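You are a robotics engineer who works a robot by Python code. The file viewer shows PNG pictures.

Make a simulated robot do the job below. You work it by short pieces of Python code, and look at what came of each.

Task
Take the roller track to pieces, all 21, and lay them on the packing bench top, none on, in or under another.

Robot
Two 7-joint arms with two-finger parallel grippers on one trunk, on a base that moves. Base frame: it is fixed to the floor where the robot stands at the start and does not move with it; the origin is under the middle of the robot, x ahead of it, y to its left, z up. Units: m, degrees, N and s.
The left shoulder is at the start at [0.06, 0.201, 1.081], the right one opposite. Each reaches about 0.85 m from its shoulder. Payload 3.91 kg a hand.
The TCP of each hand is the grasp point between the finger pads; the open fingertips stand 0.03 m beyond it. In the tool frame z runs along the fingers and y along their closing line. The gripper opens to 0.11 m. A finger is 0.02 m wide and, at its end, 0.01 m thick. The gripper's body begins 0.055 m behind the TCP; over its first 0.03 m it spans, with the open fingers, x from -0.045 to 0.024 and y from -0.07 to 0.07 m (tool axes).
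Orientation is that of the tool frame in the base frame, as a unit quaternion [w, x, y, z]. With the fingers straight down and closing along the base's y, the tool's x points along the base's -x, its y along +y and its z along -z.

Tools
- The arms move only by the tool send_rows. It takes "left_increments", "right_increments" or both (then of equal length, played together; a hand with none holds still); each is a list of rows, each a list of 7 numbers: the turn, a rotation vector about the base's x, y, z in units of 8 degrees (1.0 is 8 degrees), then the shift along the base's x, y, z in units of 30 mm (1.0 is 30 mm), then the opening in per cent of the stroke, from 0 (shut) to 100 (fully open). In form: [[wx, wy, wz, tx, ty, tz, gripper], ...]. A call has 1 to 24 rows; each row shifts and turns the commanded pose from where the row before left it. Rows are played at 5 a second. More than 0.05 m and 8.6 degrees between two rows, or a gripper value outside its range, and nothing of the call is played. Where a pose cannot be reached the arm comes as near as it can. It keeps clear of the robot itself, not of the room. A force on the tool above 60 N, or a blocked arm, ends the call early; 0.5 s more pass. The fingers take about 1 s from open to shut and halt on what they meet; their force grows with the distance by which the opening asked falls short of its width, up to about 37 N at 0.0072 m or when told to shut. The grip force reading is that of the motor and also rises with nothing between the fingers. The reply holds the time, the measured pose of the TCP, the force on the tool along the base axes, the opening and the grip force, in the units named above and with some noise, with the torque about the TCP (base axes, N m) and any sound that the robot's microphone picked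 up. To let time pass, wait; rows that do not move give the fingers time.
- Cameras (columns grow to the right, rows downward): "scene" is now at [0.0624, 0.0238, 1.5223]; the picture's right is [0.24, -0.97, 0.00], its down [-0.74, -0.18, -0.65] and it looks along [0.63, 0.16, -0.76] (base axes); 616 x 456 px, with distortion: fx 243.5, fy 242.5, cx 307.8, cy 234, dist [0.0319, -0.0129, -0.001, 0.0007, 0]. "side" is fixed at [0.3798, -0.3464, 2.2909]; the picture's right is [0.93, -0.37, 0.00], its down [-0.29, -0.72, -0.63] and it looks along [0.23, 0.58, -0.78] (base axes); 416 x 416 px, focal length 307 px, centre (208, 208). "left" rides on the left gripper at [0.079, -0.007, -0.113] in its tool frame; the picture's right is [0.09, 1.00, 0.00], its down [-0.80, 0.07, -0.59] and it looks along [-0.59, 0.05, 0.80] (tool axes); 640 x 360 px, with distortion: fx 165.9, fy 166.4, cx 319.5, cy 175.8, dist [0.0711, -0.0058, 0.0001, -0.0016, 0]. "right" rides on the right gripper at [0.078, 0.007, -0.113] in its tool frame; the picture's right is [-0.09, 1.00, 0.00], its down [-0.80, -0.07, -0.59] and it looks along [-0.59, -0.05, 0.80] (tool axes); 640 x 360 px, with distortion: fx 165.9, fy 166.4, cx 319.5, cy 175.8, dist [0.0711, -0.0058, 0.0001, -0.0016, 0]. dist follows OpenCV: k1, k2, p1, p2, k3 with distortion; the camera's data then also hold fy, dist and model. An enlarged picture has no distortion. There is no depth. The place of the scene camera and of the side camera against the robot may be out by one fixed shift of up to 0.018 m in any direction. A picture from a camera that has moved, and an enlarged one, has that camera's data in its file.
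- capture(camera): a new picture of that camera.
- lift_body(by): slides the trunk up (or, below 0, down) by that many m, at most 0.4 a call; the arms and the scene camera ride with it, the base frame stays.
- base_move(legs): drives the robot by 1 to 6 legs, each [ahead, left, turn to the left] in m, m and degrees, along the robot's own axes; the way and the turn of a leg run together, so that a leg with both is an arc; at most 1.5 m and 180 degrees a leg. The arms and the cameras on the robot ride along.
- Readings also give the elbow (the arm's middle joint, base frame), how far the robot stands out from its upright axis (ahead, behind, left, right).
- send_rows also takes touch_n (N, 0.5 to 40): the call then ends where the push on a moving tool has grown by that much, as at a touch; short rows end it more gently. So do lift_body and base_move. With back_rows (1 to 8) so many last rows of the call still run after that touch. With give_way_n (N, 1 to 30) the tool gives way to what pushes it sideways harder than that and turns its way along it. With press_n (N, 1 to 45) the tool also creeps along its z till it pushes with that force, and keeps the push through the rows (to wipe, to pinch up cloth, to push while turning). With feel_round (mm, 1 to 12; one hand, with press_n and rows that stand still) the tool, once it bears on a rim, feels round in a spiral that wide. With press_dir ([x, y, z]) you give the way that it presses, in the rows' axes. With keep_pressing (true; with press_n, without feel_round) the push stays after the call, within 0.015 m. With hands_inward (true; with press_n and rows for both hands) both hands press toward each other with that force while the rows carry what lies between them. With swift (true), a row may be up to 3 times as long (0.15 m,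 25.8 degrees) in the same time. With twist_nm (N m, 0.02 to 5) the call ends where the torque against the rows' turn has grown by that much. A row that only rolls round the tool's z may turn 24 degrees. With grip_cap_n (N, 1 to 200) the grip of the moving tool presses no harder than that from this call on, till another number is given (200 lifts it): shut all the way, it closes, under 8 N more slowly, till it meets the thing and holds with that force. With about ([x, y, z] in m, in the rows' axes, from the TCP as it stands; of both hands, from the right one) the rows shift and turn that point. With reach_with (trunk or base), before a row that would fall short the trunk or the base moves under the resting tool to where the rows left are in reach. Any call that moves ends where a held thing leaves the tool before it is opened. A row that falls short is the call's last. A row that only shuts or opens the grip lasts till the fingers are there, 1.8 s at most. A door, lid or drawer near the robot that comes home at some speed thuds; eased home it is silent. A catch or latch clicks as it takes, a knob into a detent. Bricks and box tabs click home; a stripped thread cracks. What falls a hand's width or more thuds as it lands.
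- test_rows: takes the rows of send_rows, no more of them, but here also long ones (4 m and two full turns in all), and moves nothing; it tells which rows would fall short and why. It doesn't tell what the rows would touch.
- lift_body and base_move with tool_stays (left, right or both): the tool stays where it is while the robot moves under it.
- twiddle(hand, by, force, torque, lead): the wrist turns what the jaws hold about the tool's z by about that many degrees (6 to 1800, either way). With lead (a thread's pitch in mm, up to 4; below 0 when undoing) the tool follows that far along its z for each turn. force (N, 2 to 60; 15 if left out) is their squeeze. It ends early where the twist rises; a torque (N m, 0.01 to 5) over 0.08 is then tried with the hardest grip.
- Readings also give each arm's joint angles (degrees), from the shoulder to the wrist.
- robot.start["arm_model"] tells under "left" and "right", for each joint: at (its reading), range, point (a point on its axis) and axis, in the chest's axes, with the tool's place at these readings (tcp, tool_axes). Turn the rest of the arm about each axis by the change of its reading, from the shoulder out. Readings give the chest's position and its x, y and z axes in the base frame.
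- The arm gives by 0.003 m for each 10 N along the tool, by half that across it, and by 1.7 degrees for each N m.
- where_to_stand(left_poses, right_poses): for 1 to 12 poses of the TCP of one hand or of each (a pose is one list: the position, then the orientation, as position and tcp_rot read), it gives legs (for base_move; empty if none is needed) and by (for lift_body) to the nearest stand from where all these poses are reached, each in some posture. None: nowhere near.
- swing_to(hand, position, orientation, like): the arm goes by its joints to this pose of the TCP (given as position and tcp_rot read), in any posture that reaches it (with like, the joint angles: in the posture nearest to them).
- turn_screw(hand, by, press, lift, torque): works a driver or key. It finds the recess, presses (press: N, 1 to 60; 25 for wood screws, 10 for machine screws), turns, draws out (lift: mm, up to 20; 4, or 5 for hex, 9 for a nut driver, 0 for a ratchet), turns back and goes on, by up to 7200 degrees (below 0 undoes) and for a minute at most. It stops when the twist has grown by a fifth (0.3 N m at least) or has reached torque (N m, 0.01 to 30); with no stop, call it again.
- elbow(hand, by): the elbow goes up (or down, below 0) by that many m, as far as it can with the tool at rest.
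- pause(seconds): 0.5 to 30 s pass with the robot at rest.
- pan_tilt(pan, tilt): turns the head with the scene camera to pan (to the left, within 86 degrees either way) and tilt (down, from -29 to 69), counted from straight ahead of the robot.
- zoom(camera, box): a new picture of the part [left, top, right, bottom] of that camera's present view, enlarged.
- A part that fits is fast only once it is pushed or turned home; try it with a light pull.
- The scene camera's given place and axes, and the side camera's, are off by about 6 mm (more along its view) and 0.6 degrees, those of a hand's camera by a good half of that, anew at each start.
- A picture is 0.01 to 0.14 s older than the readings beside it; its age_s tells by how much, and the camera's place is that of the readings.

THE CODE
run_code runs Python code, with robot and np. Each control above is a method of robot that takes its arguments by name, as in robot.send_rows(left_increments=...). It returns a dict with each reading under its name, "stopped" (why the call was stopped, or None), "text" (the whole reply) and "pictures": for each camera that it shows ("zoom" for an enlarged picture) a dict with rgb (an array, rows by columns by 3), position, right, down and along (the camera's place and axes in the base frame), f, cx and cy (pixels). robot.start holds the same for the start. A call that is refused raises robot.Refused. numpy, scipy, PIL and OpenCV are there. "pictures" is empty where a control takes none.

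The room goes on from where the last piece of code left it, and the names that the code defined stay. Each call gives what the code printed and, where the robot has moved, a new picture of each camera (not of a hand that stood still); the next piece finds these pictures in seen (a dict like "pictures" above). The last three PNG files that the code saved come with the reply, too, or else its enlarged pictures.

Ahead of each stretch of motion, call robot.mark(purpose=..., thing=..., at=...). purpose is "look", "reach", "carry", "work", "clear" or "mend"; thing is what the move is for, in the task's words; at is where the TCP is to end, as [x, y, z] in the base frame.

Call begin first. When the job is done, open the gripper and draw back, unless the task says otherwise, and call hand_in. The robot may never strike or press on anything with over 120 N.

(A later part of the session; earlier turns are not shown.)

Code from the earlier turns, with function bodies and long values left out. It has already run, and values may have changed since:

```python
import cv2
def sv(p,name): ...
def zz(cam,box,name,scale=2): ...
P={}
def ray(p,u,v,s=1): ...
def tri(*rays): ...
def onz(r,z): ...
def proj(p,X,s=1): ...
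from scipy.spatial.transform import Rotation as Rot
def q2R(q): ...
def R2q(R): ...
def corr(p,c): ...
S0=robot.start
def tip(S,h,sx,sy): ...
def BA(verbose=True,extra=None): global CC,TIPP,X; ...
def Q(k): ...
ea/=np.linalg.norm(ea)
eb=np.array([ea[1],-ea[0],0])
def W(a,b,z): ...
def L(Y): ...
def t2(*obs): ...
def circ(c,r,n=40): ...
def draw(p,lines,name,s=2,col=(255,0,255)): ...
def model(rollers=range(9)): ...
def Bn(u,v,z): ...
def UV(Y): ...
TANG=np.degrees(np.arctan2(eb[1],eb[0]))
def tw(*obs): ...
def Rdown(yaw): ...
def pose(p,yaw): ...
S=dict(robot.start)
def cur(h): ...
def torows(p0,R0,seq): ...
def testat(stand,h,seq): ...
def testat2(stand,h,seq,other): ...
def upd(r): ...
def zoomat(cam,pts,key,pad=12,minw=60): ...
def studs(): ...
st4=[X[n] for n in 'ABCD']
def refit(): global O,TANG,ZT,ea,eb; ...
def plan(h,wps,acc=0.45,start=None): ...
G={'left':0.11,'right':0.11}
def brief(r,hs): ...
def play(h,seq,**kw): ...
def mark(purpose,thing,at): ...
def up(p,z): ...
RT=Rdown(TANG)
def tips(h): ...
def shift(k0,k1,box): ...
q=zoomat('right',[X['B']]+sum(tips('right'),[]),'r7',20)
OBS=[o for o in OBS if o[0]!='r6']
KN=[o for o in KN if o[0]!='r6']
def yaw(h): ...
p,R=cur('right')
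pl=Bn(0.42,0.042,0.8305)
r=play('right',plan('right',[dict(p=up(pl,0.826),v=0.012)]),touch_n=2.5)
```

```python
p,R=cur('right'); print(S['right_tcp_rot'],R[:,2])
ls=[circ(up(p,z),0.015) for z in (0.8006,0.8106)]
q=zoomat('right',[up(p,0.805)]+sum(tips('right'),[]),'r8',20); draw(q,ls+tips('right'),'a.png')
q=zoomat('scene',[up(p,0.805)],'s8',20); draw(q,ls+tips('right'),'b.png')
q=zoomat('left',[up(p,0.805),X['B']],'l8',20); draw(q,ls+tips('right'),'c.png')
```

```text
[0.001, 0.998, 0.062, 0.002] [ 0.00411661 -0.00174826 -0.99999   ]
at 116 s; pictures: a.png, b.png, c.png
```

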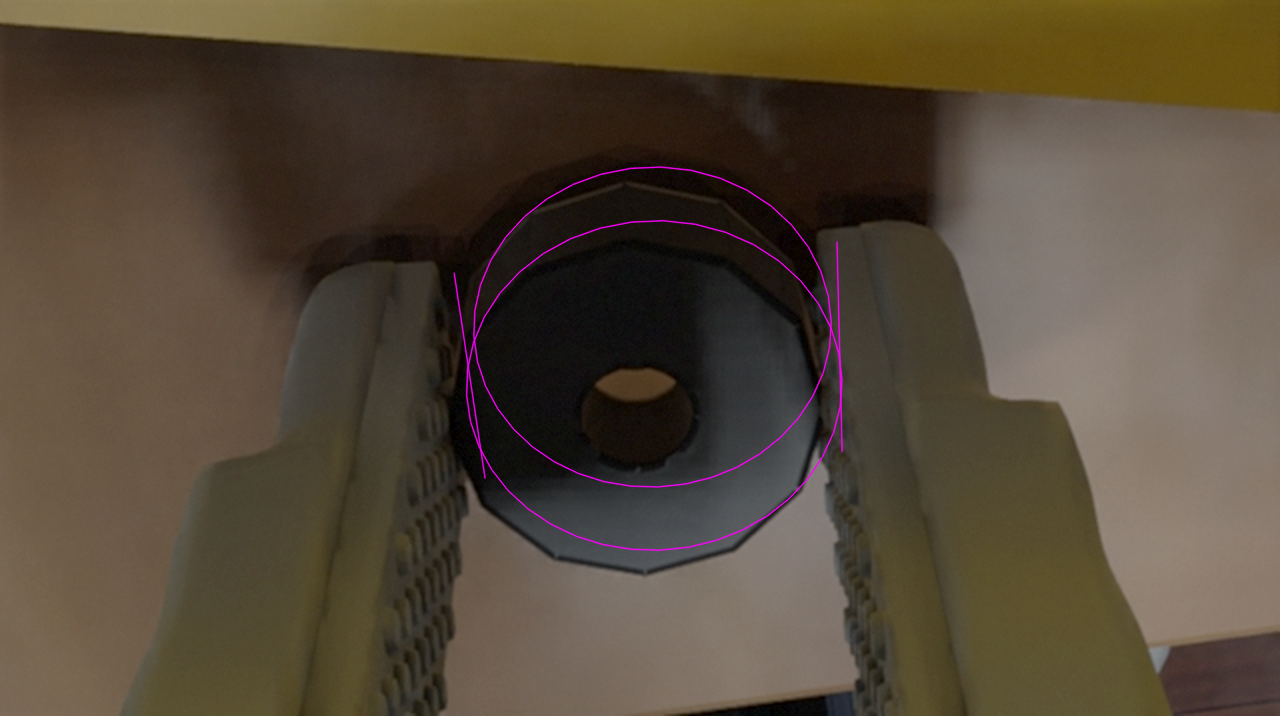

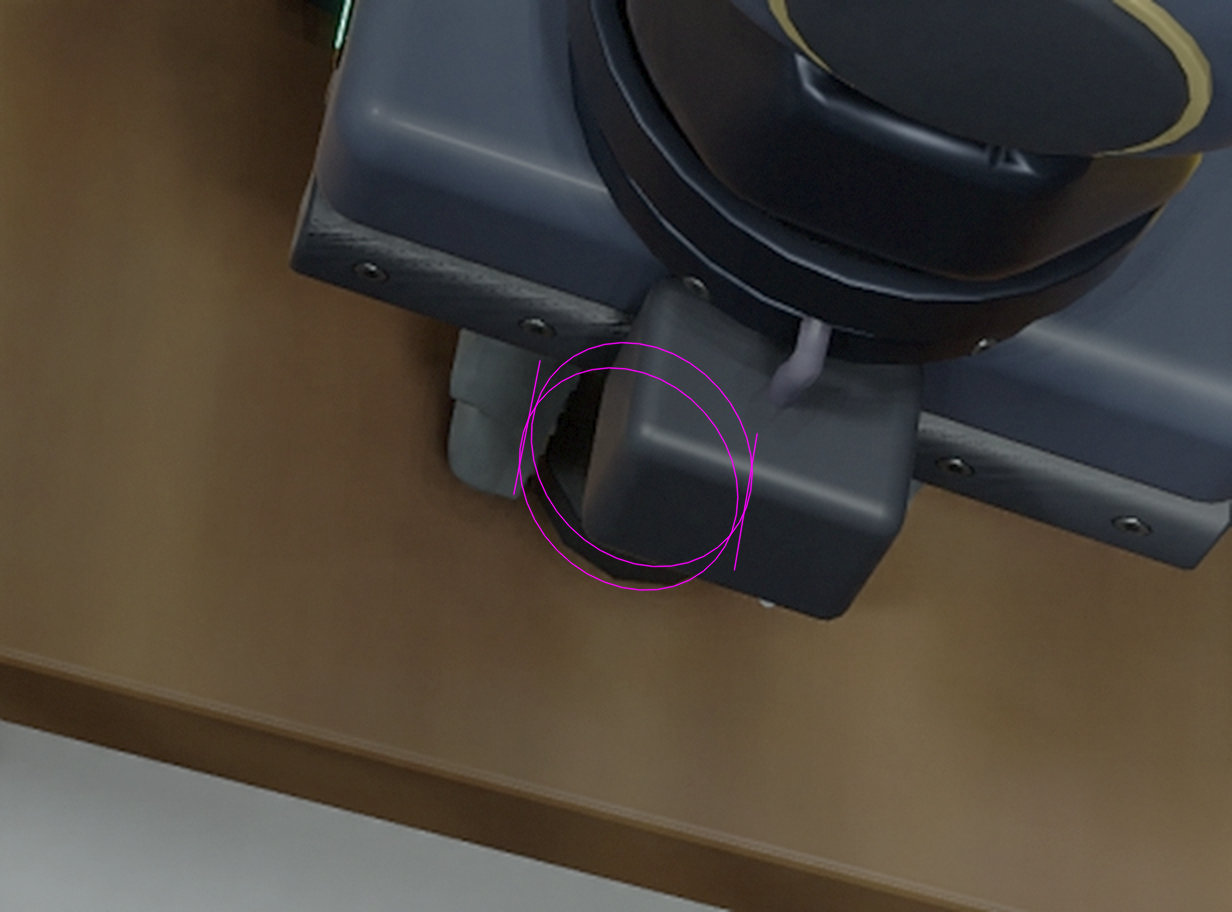

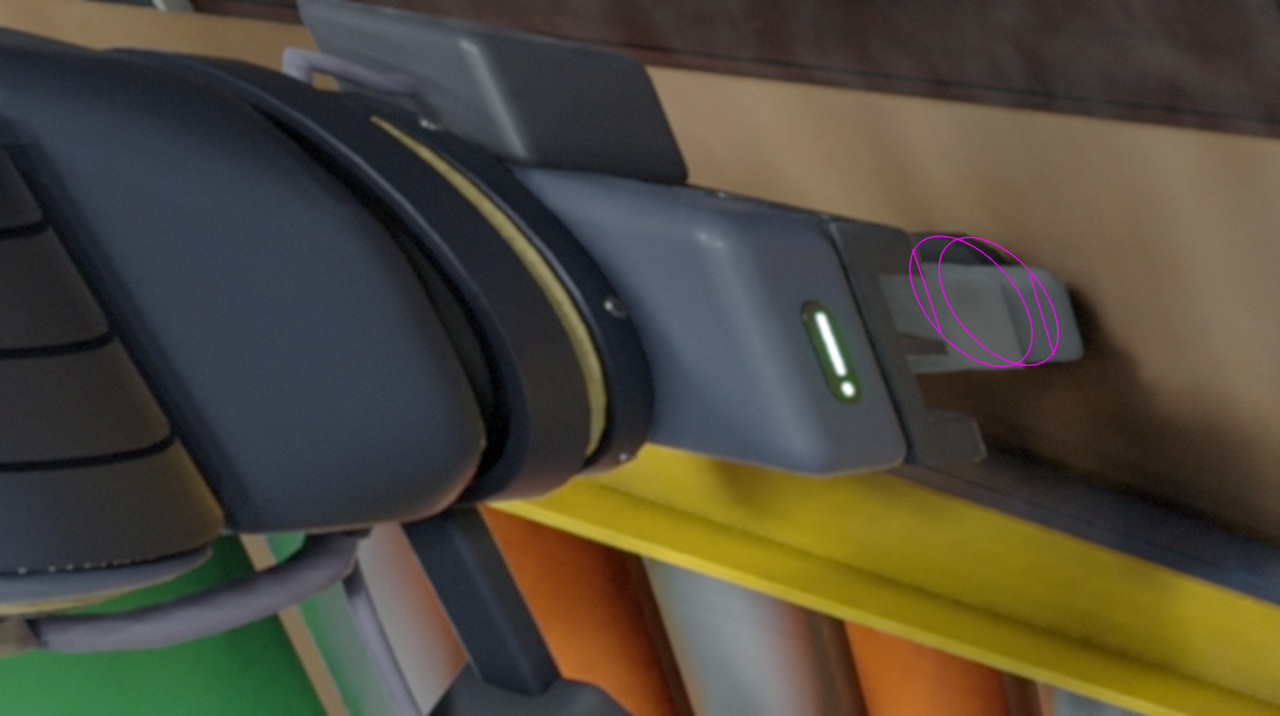

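```python
ZT=0.803; ZS=0.906
def grip(h,g,**kw):
    r=upd(robot.send_rows(**{h+'_increments':[[0,0,0,0,0,0,g/0.11*100]]},**kw)); G[h]=g; return r
def still(h,g): return [(*cur(h),g)]
p,R=cur('right'); placed={'nutB':p.copy()}
sB=X['B']+0.0005*ea-0.0005*eb
mark('clear','near right nut',up(p,0.90))
grip('right',0.04)
mark('reach','near right spacer',up(sB,0.898))
r=play('right',plan('right',[dict(p=up(p,0.955),r=0.035),dict(p=up(sB,0.96),R=Rdown(180+TANG),r=0.02),dict(p=up(sB,0.93),v=0.1)]))
r=play('right',plan('right',[dict(p=up(sB,0.898),R=Rdown(180+TANG),v=0.07)]))
r=grip('right',0.0); brief(r,['right'])
q=zoomat('right',[up(sB,0.89)]+sum(tips('right'),[]),'r9',20); draw(q,[],'a.png')
```

```text
right t 119.7 p [0.5626, 0.1584, 0.929] L [-0.153  -0.1142  0.929 ] F [0.3, -0.6, 0.1] T [-0.02, 0.01, 0.02] w 0.0397 ff 0.1 q [13.1, 23.8, 20.7, 125.1, -43.0, 43.4, -124.8]
  >> None ["right joints allow a turn about the tool's z of: [360.0, -70.0]"]
right t 120.7 p [0.5638, 0.1613, 0.8984] L [-0.1501 -0.1131  0.8984] F [0.0, -0.5, -0.6] T [-0.03, 0.02, 0.0] w 0.0397 ff 0.1 q [11.5, 29.2, 17.1, 125.5, -49.0, 38.7, -119.2]
  >> None ["right joints allow a turn about the tool's z of: [360.0, -60.0]"]
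right t 121.5 p [0.5642, 0.1615, 0.8999] L [-0.1499 -0.1127  0.8999] F [0.0, 0.5, -0.2] T [0.0, 0.01, 0.0] w 0.0188 ff 37.1 q [11.6, 29.1, 17.2, 125.5, -48.9, 38.8, -119.3]
  >> None ['left_mean force: [-0.07, -0.17, -0.02]', 'right_mean force: [0.19, -0.03, -0.24]', "right joints allow a turn about the tool's z of: [360.0, -60.0]"]
at 122 s; pictures: scene, right, side, a.png
```

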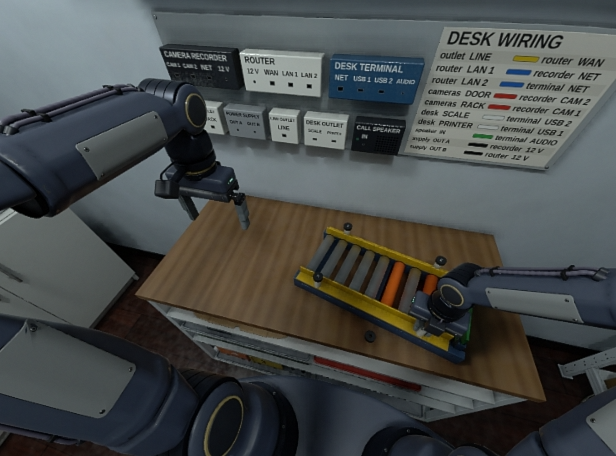

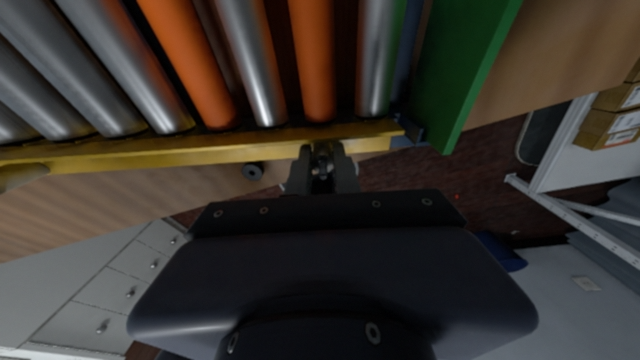

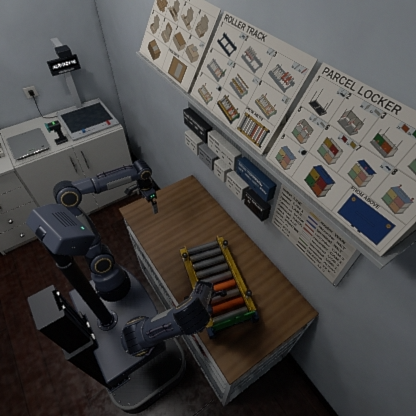

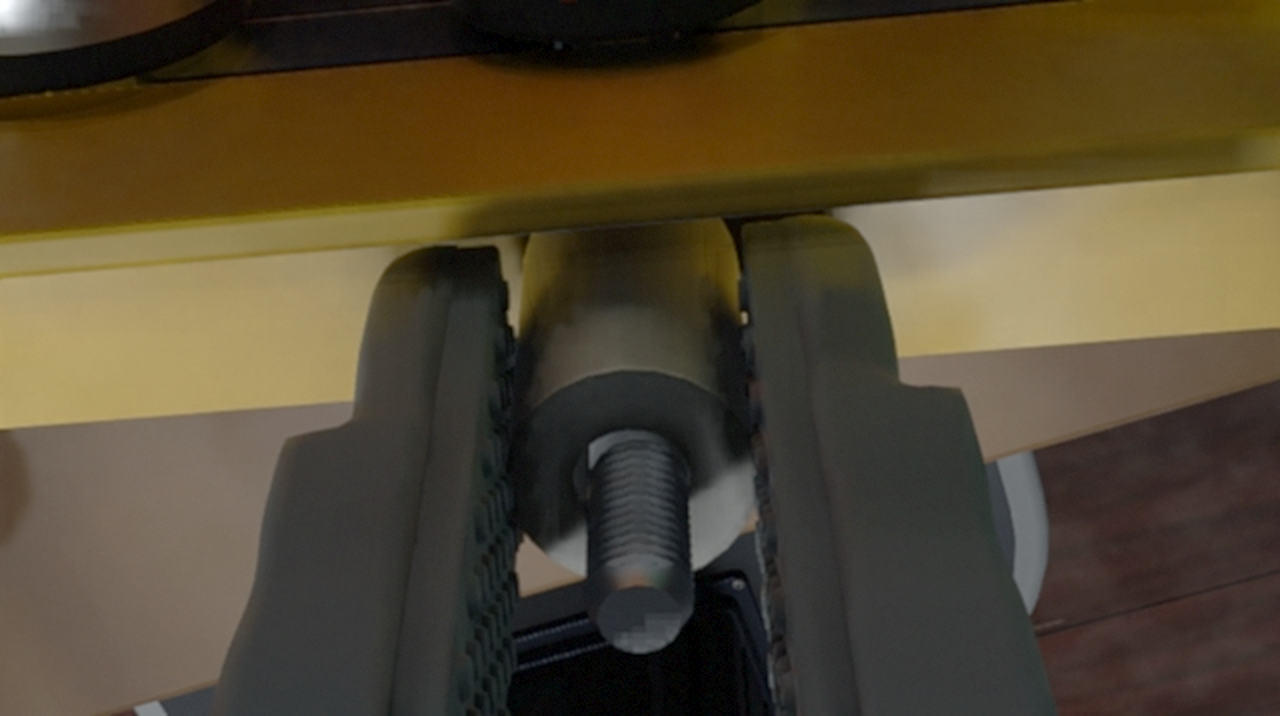

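```python
p,R=cur('right'); dz=p[2]-0.8545
pl=Bn(0.48,0.045,ZT+dz)
mark('carry','near right spacer',pl)
r=play('right',plan('right',[dict(p=up(p,p[2]+0.075),r=0.012,v=0.08),dict(p=up(pl,0.94),R=Rdown(187),r=0.05),dict(p=up(pl,pl[2]+0.006),v=0.13)]))
r=play('right',plan('right',[dict(p=up(pl,pl[2]-0.006),v=0.012)]),touch_n=2.5)
print(pl)
```

```text
right t 124.6 p [0.5029, 0.3328, 0.8519] L [ 0.019  -0.1803  0.8519] F [-0.2, -0.3, 0.0] T [-0.01, -0.01, 0.01] w 0.0188 ff 36.9 q [-17.2, 51.2, 17.0, 118.4, -57.5, 37.2, -90.8]
  >> None ["right joints allow a turn about the tool's z of: [360.0, -90.0]"]
right t 126.3 p [0.5055, 0.3291, 0.8455] L [ 0.0154 -0.1776  0.8455] F [-0.6, -0.2, 6.8] T [0.04, 0.1, 0.02] w 0.0188 ff 37.2 q [-17.1, 52.3, 15.9, 118.4, -58.9, 36.0, -90.3]
  >> stopped in row 5 (right hand): the force on the tool changed by as much as was asked; the commanded pose now lies on the row's line, as far along as the tool got ["right joints allow a turn about the tool's z of: [360.0, -90.0]", "stopped in row 5 (right hand): the force on the tool changed by as much as was asked; the commanded pose now lies on the row's line, as far along as the tool got"]
[0.50367487 0.33017912 0.8484    ]
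at 126 s; pictures: scene, right, side
```

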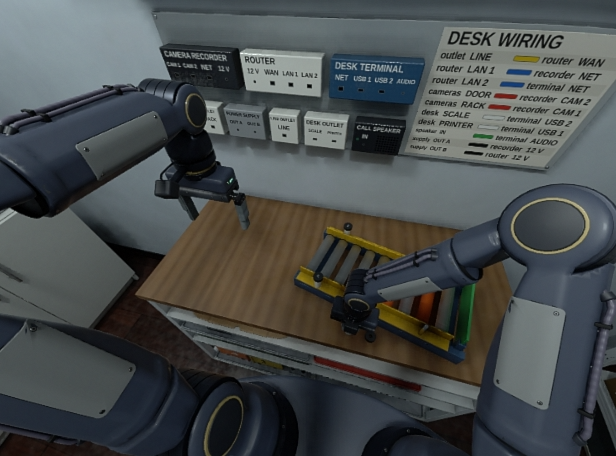

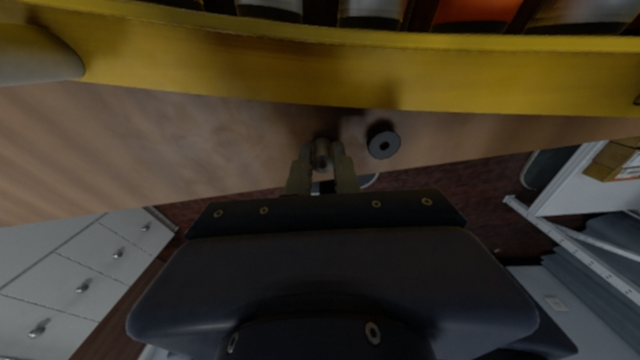

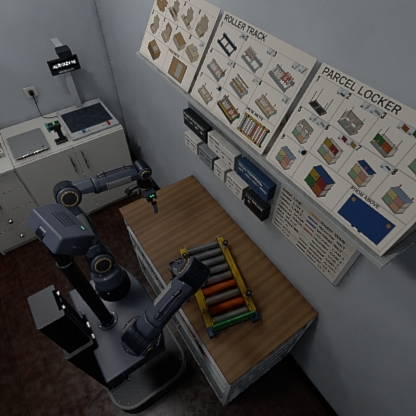

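```python
CMD={'left':None,'right':None}
def meas(h): return np.array(S[h+'_position']),q2R(S[h+'_tcp_rot'])
def cur(h): return CMD[h] if CMD[h] is not None else meas(h)
def play(h,seq,**kw):
    rows=torows(*cur(h),seq); k=int(np.ceil(len(rows)/24)); m=int(np.ceil(len(rows)/k))
    for i in range(0,len(rows),m):
        r=upd(robot.send_rows(**{h+'_increments':rows[i:i+m]},**kw))
        if r['stopped']: break
    CMD[h]=None if r['stopped'] else (np.array(seq[-1][0]),seq[-1][1])
    G[h]=seq[-1][2]; brief(r,[h]); return r
def brief(r,hs):
    for h in hs: print(h,'t',r['clock'],'p',r[h+'_position'],'L',L(r[h+'_position']),'yaw',round(float(np.degrees(np.arctan2(-meas(h)[1][1,0],-meas(h)[1][0,0]))),1),'F',r[h+'_force'],'T',r[h+'_torque'],'w',r[h+'_width'],'ff',r[h+'_finger_force'],'q',r[h+'_joint angles'])
    ex=[l for l in r['text'].split('\n') if l.split(':')[0] not in robot.start and 'joints allow' not in l and not l.startswith('stopped in')]
    if r['stopped'] or ex: print('  >>',r['stopped'],ex)
def tips(h):
    p,R=meas(h); w=S[h+'_width']/2+TIPP[2]
    return [[p+R@[sx*TIPP[0],sy*w,TIPP[1]] for sx in (1,-1)] for sy in (1,-1)]
p,R=cur('right'); placed['spB']=p.copy()
mark('clear','near right spacer',up(p,0.90))
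r=grip('right',0.036); brief(r,['right']); p,R=cur('right')
mark('reach','far right nut',up(X['D'],0.922))
m=(p+X['D'])/2
seq=plan('right',[dict(p=up(p,0.90),r=0.015),dict(p=up(0.9*p+0.1*X['D'],0.965),R=Rdown(160),r=0.04),dict(p=up(m,0.98),R=Rdown(90),g=0.046,r=0.05),dict(p=up(X['D'],0.975),R=Rdown(TANG+8),r=0.025),dict(p=up(X['D'],0.947),R=Rdown(TANG),v=0.1)])
print(len(seq)); r=play('right',seq)
q=zoomat('right',[X['D']]+sum(tips('right'),[]),'r10',20); draw(q,[circ(up(X['D'],X['D'][2]-dz),0.015) for dz in (0.002,0.012)]+tips('right'),'a.png'); print(proj(q,X['D'],2))
```

```text
right t 127.1 p [0.5054, 0.3292, 0.8454] L [ 0.0155 -0.1777  0.8454] yaw -173.2 F [0.5, -0.3, 0.6] T [-0.01, 0.0, 0.0] w 0.0357 ff 0.0 q [-16.9, 52.3, 16.0, 118.2, -58.7, 36.2, -90.6]
  >> None ['left_mean force: [0.12, 0.05, 0.01]', 'right_mean force: [-0.02, 0.13, 0.54]']
29
right t 133.8 p [0.7893, 0.1528, 0.9453] L [-0.1502  0.1126  0.9453] yaw -1.9 F [-0.3, 0.7, 0.5] T [0.01, -0.01, -0.03] w 0.0456 ff 0.0 q [-5.8, 46.8, -14.5, 73.1, -10.7, 60.2, 15.6]
[[649.54353346 316.1481134 ]]
at 134 s; pictures: scene, right, side, a.png
```

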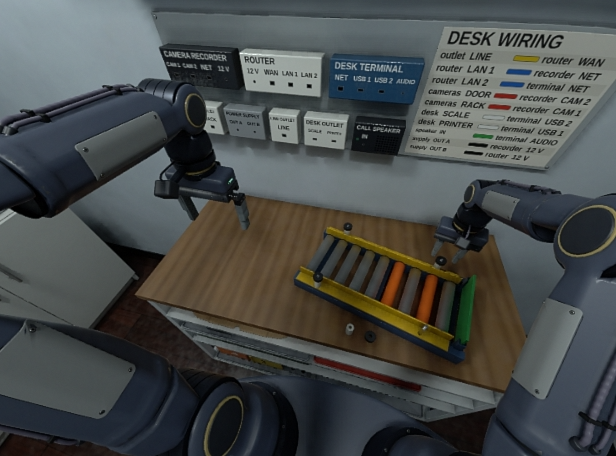

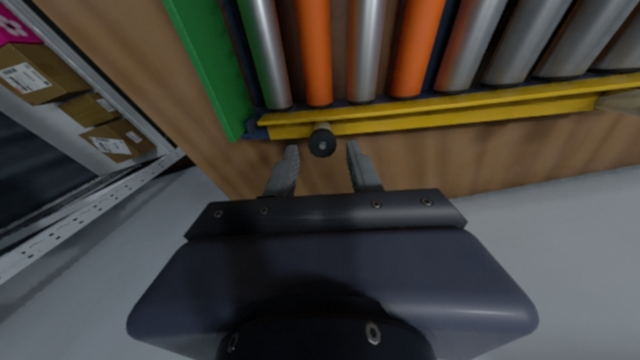

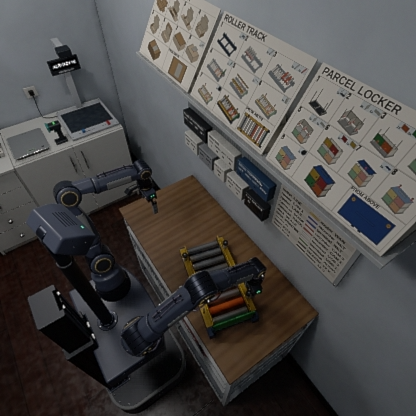

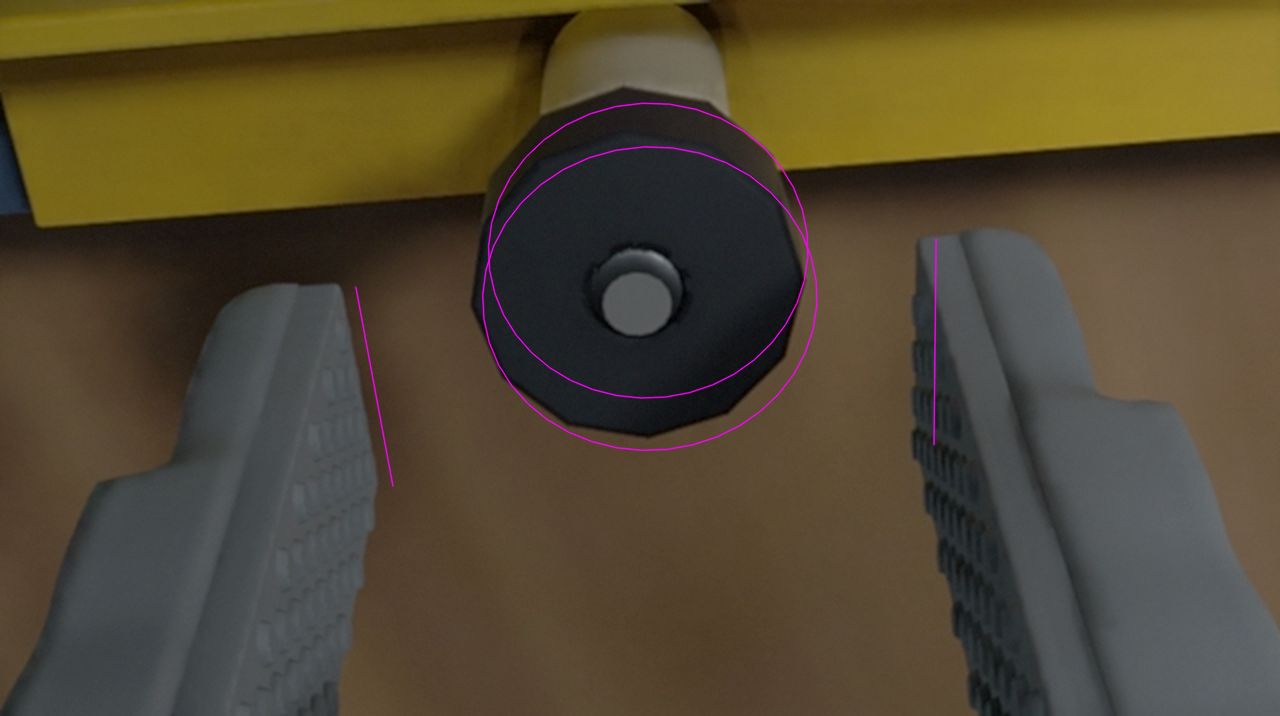

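```python
CT={}
for h in ('left','right'):
    p=S0['pictures'][h]; T=np.array(S0[h+'_position']); R=q2R(S0[h+'_tcp_rot'])
    CT[h]=(R.T@(p['position']-T),R.T@np.array([p['right'],p['down'],p['along']]).T)
def settled(h):
    p=robot.capture(camera=h)['pictures'][h]
    U,_,Vt=np.linalg.svd(np.array([p['right'],p['down'],p['along']]).T@CT[h][1].T); R=U@Vt
    T=p['position']-R@CT[h][0]; S[h+'_position']=T.round(4).tolist(); S[h+'_tcp_rot']=R2q(R); return T,R
T,R=settled('right'); print(T,CMD['right'][0],R[:,2])
sD=onz(ray(Q('r10'),637,304,2),X['D'][2]); print(sD,L(sD))
sD=(2*sD+X['D'])/3
tgt=up(sD,0.921)-(T-CMD['right'][0])*[1,1,0]*0.5
r=play('right',plan('right',[dict(p=tgt,R=RT,v=0.06)])); print(settled('right')[0])
mark('work','far right nut',up(sD,0.934))
r=upd(robot.twiddle(hand='right',by=-1800,lead=-1.25)); CMD['right']=None; brief(r,['right'])
settled('right'); q=zoomat('right',sum(tips('right'),[]),'r11',24); draw(q,tips('right'),'a.png')
```

```text
[0.78928366 0.15132863 0.94429291] [0.7900687  0.15270678 0.947     ] [-7.72220761e-04  4.43731307e-03 -9.99989857e-01]
[0.7887 0.1517 0.9038] [-0.1513  0.112   0.9038]
right t 134.9 p [0.7897, 0.1523, 0.9202] L [-0.1507  0.113   0.9202] yaw -1.9 F [0.8, -0.3, 0.0] T [0.01, 0.04, 0.02] w 0.0456 ff 0.0 q [-4.9, 48.9, -14.5, 74.0, -10.6, 56.8, 15.6]
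[0.79008021 0.15130604 0.91910176]
right t 197.2 p [0.7867, 0.1536, 0.9224] L [-0.1495  0.11    0.9224] yaw -171.4 F [0.9, 0.1, -0.2] T [0.01, 0.0, 0.03] w 0.045 ff 0.0 q [15.8, 49.9, 22.6, 74.0, -42.3, 65.8, -156.0]
  >> None ['left_mean force: [0.0, 0.04, 0.33]', 'right_mean force: [-0.13, 0.0, -0.24]', 'fingers rolled: -910.0', 'strokes: 6']
at 197 s; pictures: scene, right, side, a.png
```

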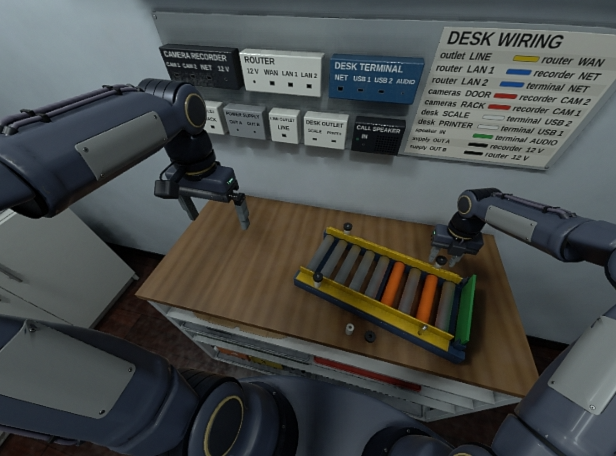

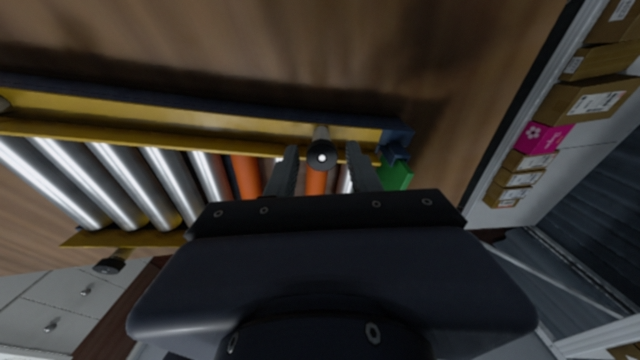

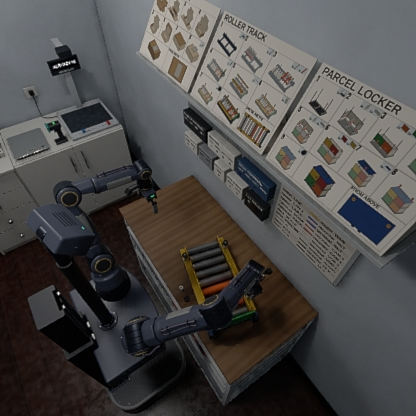

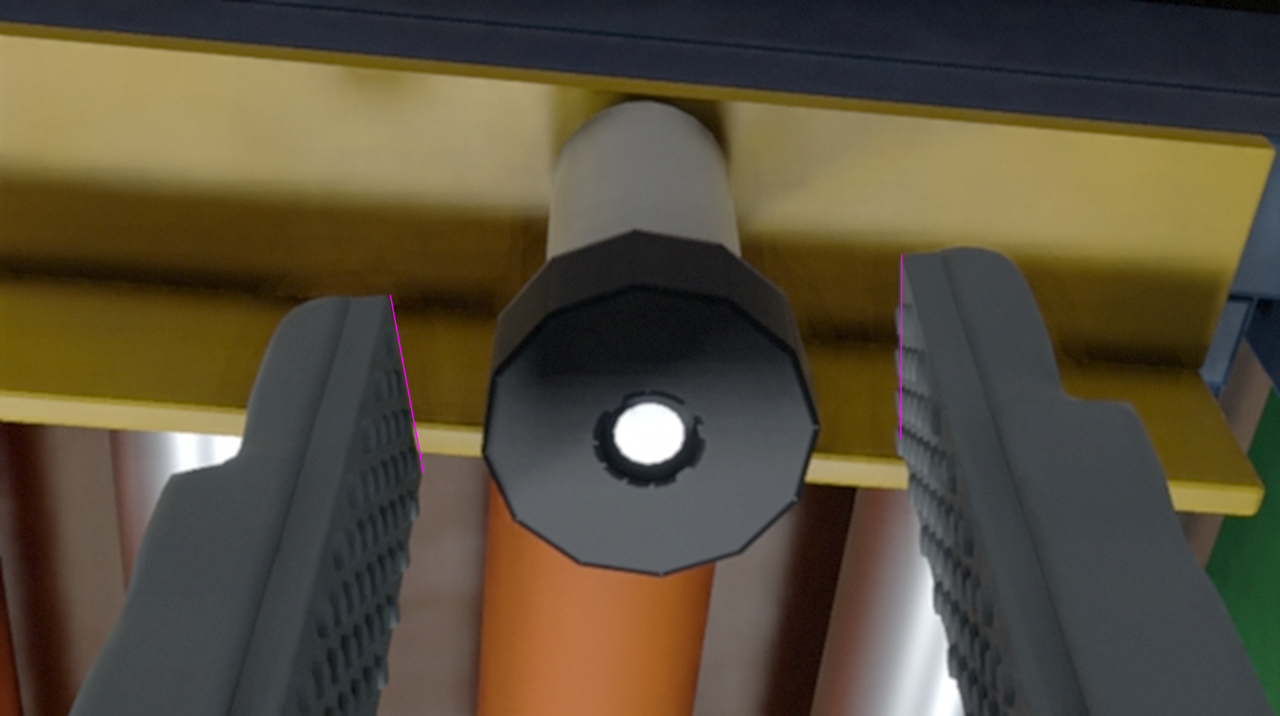

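```python
print(L(onz(ray(Q('r11'),650,433,2),0.905)), meas('right')[0])
r=upd(robot.twiddle(hand='right',by=-1800,lead=-1.25)); CMD['right']=None; brief(r,['right'])
print(settled('right')[0]); q=zoomat('right',sum(tips('right'),[]),'r11',24); draw(q,tips('right'),'a.png')
def frameshift():
    P['d7']=robot.zoom(camera='side',box=[170,230,240,300])['pictures']['zoom']; P['d8']=robot.zoom(camera='side',box=[195,270,265,340])['pictures']['zoom']
    print('shift px',shift('d1','d7',(40,80,140,200)),shift('d1','d7',(260,20,370,130)),shift('d2','d8',(50,320,150,416)))
frameshift()
```

```text
[-0.1491  0.1106  0.905 ] [0.7878 0.154  0.9237]
right t 240.5 p [0.788, 0.1528, 0.9302] L [-0.1502  0.1113  0.9302] yaw -171.5 F [-0.1, 1.1, 0.0] T [0.01, 0.01, 0.01] w 0.0294 ff 14.2 q [15.4, 49.1, 22.4, 74.0, -41.9, 66.1, -156.2]
  >> it has come off its thread and is still held ['fingers rolled: -540.0', 'strokes: 4']
[0.78802926 0.1541076  0.93063216]
shift px ((-0.03282179639398208, 0.12153361864311307), 0.931414676507314) ((-0.01320682337136958, 0.07375985154408227), 1.0029471627871196) ((-0.004795524457499312, 0.1191243061256344), 0.30202233950297036)
at 241 s; pictures: scene, right, side, a.png
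```

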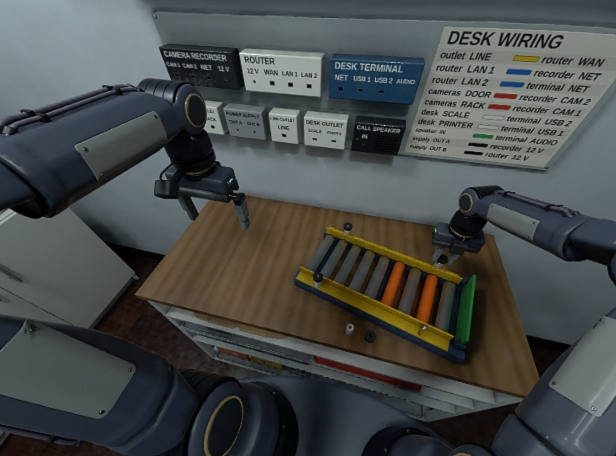

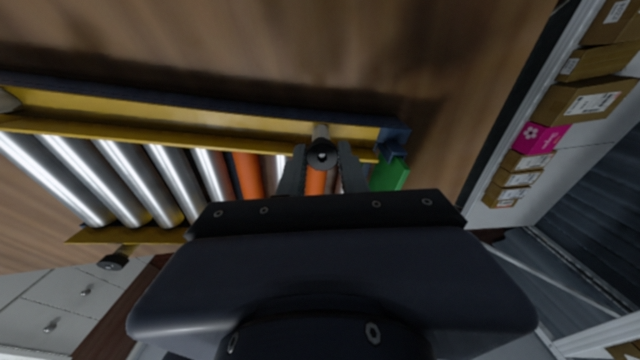

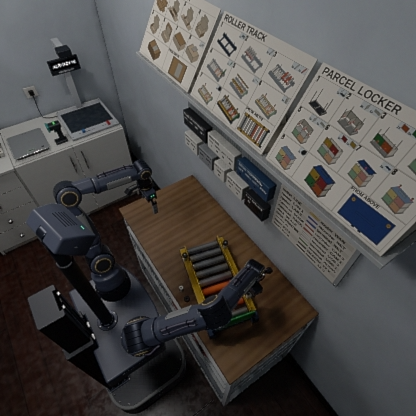

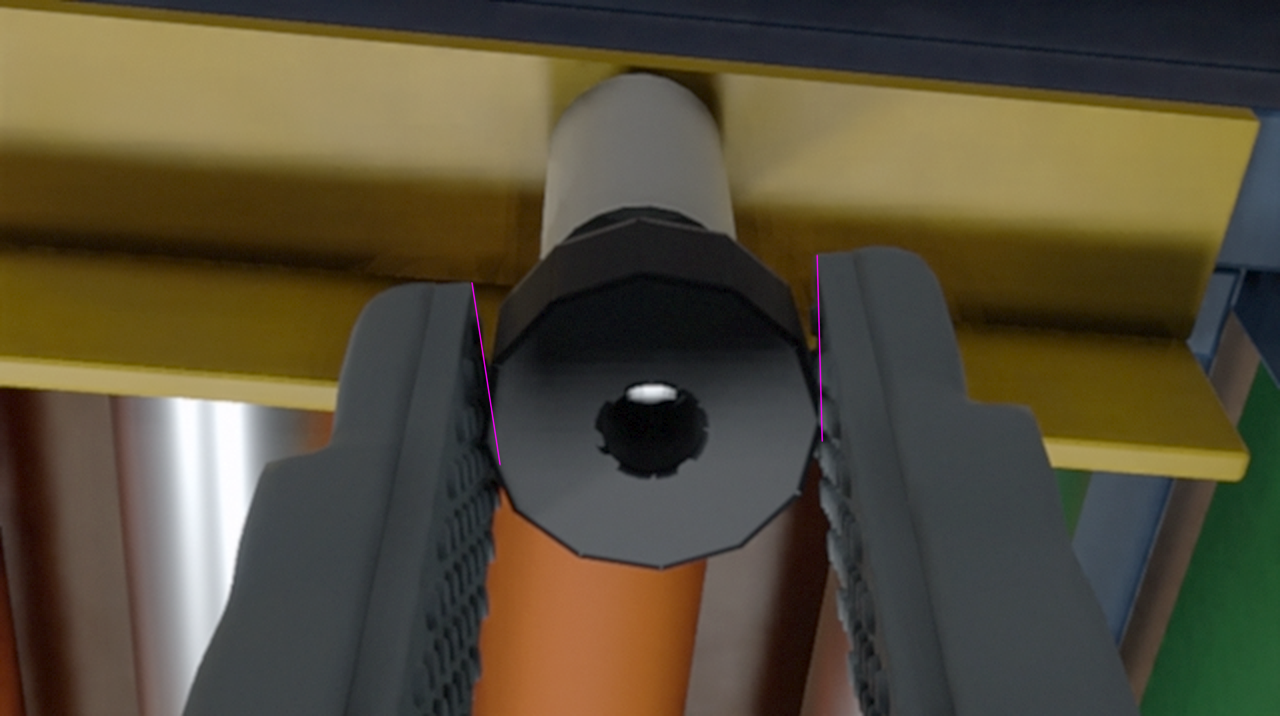

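```python
def settled(h,n=4):
    Ts=[];Rs=[]
    for i in range(n):
        p=robot.capture(camera=h)['pictures'][h]
        U,_,Vt=np.linalg.svd(np.array([p['right'],p['down'],p['along']]).T@CT[h][1].T); R=U@Vt
        Ts.append(p['position']-R@CT[h][0]); Rs.append(R)
    T=np.mean(Ts,0); R=Rot.from_matrix(np.array(Rs)).mean().as_matrix()
    S[h+'_position']=T.round(4).tolist(); S[h+'_tcp_rot']=R2q(R); settled.sd=np.std(Ts,0); return T,R
p,R=settled('right'); print(p,settled.sd); G['right']=0; sD=p.copy()
pl=Bn(0.05,0.305,0.834)
mark('carry','far right nut',pl)
r=play('right',plan('right',[dict(p=up(p,0.962),r=0.012,v=0.08),dict(p=up(pl,0.95),R=Rdown(185),r=0.05),dict(p=up(pl,0.839),v=0.13)]))
r=play('right',plan('right',[dict(p=up(pl,0.825),v=0.012)]),touch_n=2.5)
assert r['stopped']
placed['nutD']=meas('right')[0]
mark('clear','far right nut',up(pl,0.90))
grip('right',0.04); p,R=settled('right')
mark('reach','far right spacer',up(sD,0.898))
r=play('right',plan('right',[dict(p=up(p,0.955),r=0.04),dict(p=up(sD,0.96),R=Rdown(180+TANG),r=0.02),dict(p=up(sD,0.898),v=0.08)]))
r=grip('right',0.0); brief(r,['right'])
settled('right'); q=zoomat('right',sum(tips('right'),[]),'r9',24); draw(q,[],'a.png')
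```

```text
[0.78802926 0.1541076  0.93063216] [0. 0. 0.]
right t 243.9 p [0.8473, -0.0372, 0.8391] L [-0.3379  0.1776  0.8391] yaw -174.7 F [-0.1, 0.3, -0.4] T [0.02, 0.03, -0.02] w 0.0287 ff 35.3 q [44.8, 69.9, 55.5, 51.7, -72.8, 77.6, -171.9]
right t 245.6 p [0.848, -0.0356, 0.8321] L [-0.3363  0.1783  0.8321] yaw -174.7 F [0.7, 0.5, 0.3] T [-0.02, 0.01, -0.01] w 0.0287 ff 35.8 q [44.6, 70.5, 55.0, 51.2, -72.8, 77.0, -172.0]
  >> stopped in row 6 (right hand): the force on the tool changed by as much as was asked; the commanded pose now lies on the row's line, as far along as the tool got []
right t 249.8 p [0.7865, 0.1536, 0.8976] L [-0.1495  0.1098  0.8976] yaw 177.9 F [0.5, -0.6, 0.2] T [0.01, -0.02, 0.0] w 0.04 ff 0.0 q [33.7, 63.3, 57.2, 75.6, -72.0, 78.8, -133.3]
right t 250.8 p [0.786, 0.1524, 0.898] L [-0.1507  0.1093  0.898 ] yaw 177.9 F [-0.7, 0.4, 0.0] T [0.0, -0.01, 0.06] w 0.0187 ff 36.5 q [33.8, 63.4, 57.1, 75.6, -72.0, 78.7, -133.4]
  >> None ['left_mean force: [-0.02, 0.14, -0.06]', 'right_mean force: [0.2, 0.15, 0.09]']
at 251 s; pictures: scene, right, side, a.png
```

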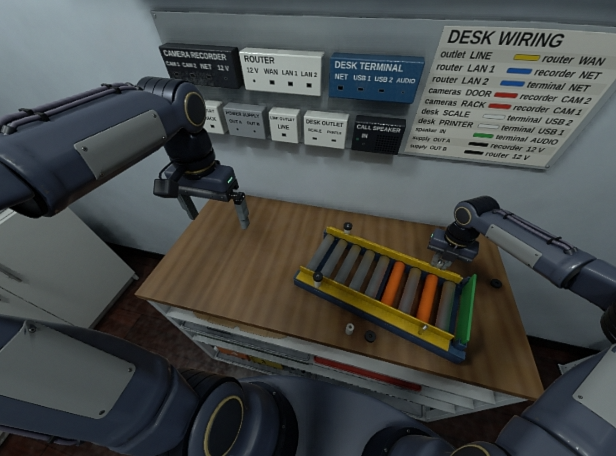

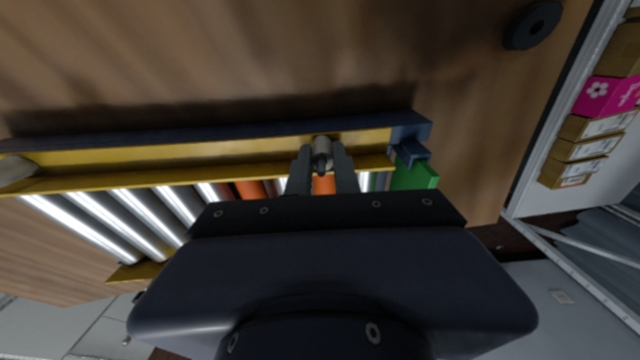

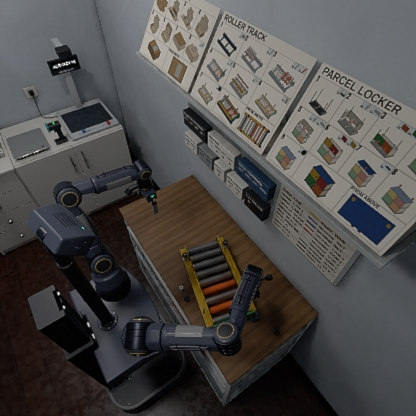

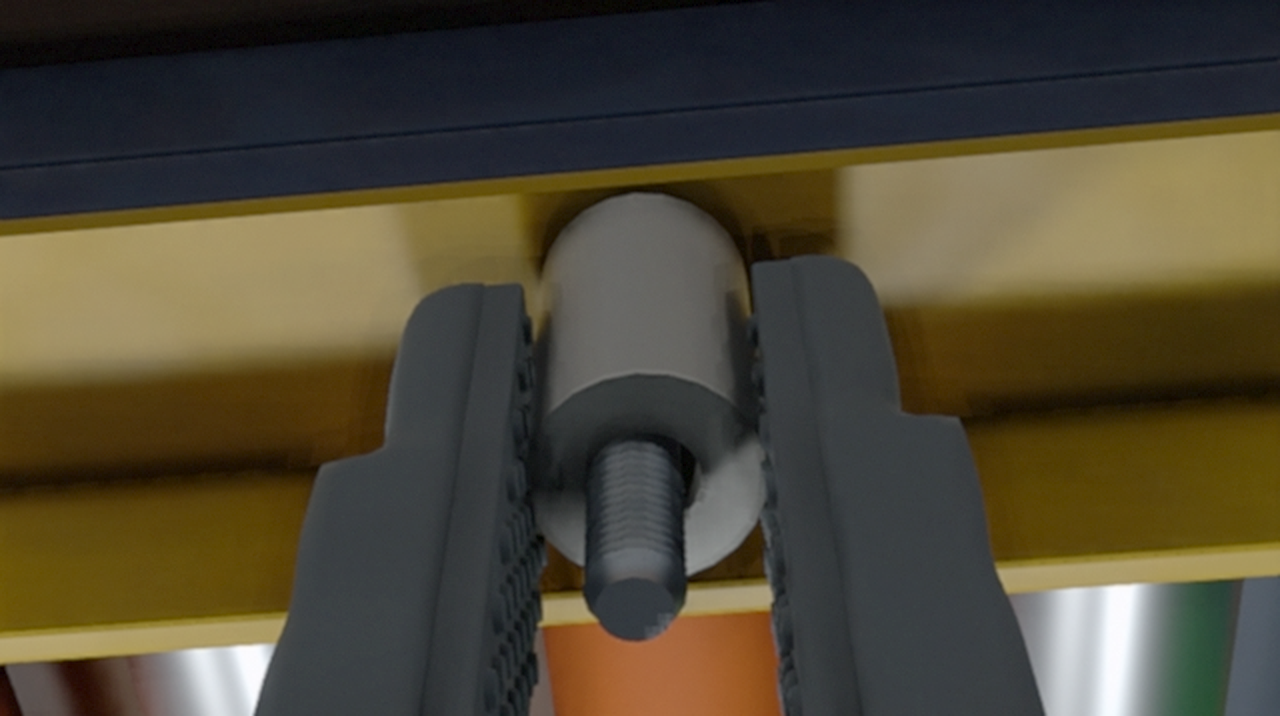

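```python
_settled=settled
def settled(h): return _settled(h,1)
p,R=cur('right')
pl=Bn(0.11,0.345,p[2]-0.053)
mark('carry','far right spacer',pl)
r=play('right',plan('right',[dict(p=up(p,p[2]+0.075),r=0.012,v=0.08),dict(p=up(pl,0.96),R=Rdown(155),r=0.05),dict(p=up(pl,pl[2]+0.006),v=0.13)]))
r=play('right',plan('right',[dict(p=up(pl,pl[2]-0.007),v=0.012)]),touch_n=2.5)
assert r['stopped']
placed['spD']=meas('right')[0]
mark('clear','far right spacer',up(pl,0.95))
grip('right',0.036); p,R=settled('right')
r=play('right',plan('right',[dict(p=up(p,0.95),v=0.15)]))
mark('reach','near left nut',up(X['A'],0.922))
seq=plan('left',[dict(p=up(X['A'],1.0),R=RT,g=0.046,r=0.05),dict(p=up(X['A'],0.947))])
r=play('left',seq); print(settled('left')[0])
q=zoomat('left',[X['A']]+sum(tips('left'),[]),'l12',20); draw(q,[circ(up(X['A'],X['A'][2]-dz),0.015) for dz in (0.002,0.012)]+tips('left'),'a.png'); print(proj(q,X['A'],2))
q=zoomat('scene',[X['A']],'s12',20); draw(q,studs()+tips('left'),'b.png');print(proj(q,X['A'],2))
```

```text
right t 254.1 p [0.8731, 0.0298, 0.8486] L [-0.27    0.2009  0.8486] yaw 155.2 F [-0.9, -0.3, -0.3] T [-0.04, -0.02, -0.02] w 0.0187 ff 37.1 q [35.0, 71.8, 52.7, 45.7, -71.0, 79.1, -138.3]
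right t 255.8 p [0.8732, 0.0294, 0.8432] L [-0.2704  0.201   0.8432] yaw 155.2 F [0.3, 0.2, 0.4] T [0.04, -0.03, 0.01] w 0.0187 ff 36.9 q [35.0, 72.4, 52.2, 45.4, -70.9, 78.6, -138.5]
  >> stopped in row 6 (right hand): the force on the tool changed by as much as was asked; the commanded pose now lies on the row's line, as far along as the tool got []
right t 258.0 p [0.8738, 0.0298, 0.949] L [-0.2699  0.2016  0.949 ] yaw 155.2 F [0.6, 0.2, -0.5] T [0.04, -0.01, -0.01] w 0.0358 ff 0.1 q [31.5, 63.3, 53.0, 43.5, -65.8, 87.7, -140.0]
left t 261.0 p [0.5731, 0.4603, 0.9456] L [ 0.1491 -0.1149  0.9456] yaw -1.7 F [0.3, -0.6, 0.9] T [0.02, 0.01, 0.01] w 0.0455 ff 0.1 q [-14.0, 34.7, 5.7, 106.1, -29.3, 49.8, 25.7]
[0.57379479 0.46074462 0.94777774]
[[645.62877879 300.94488763]]
[[630.96926645 466.5371236 ]]
at 261 s; pictures: scene, right, left, side, a.png, b.png
```

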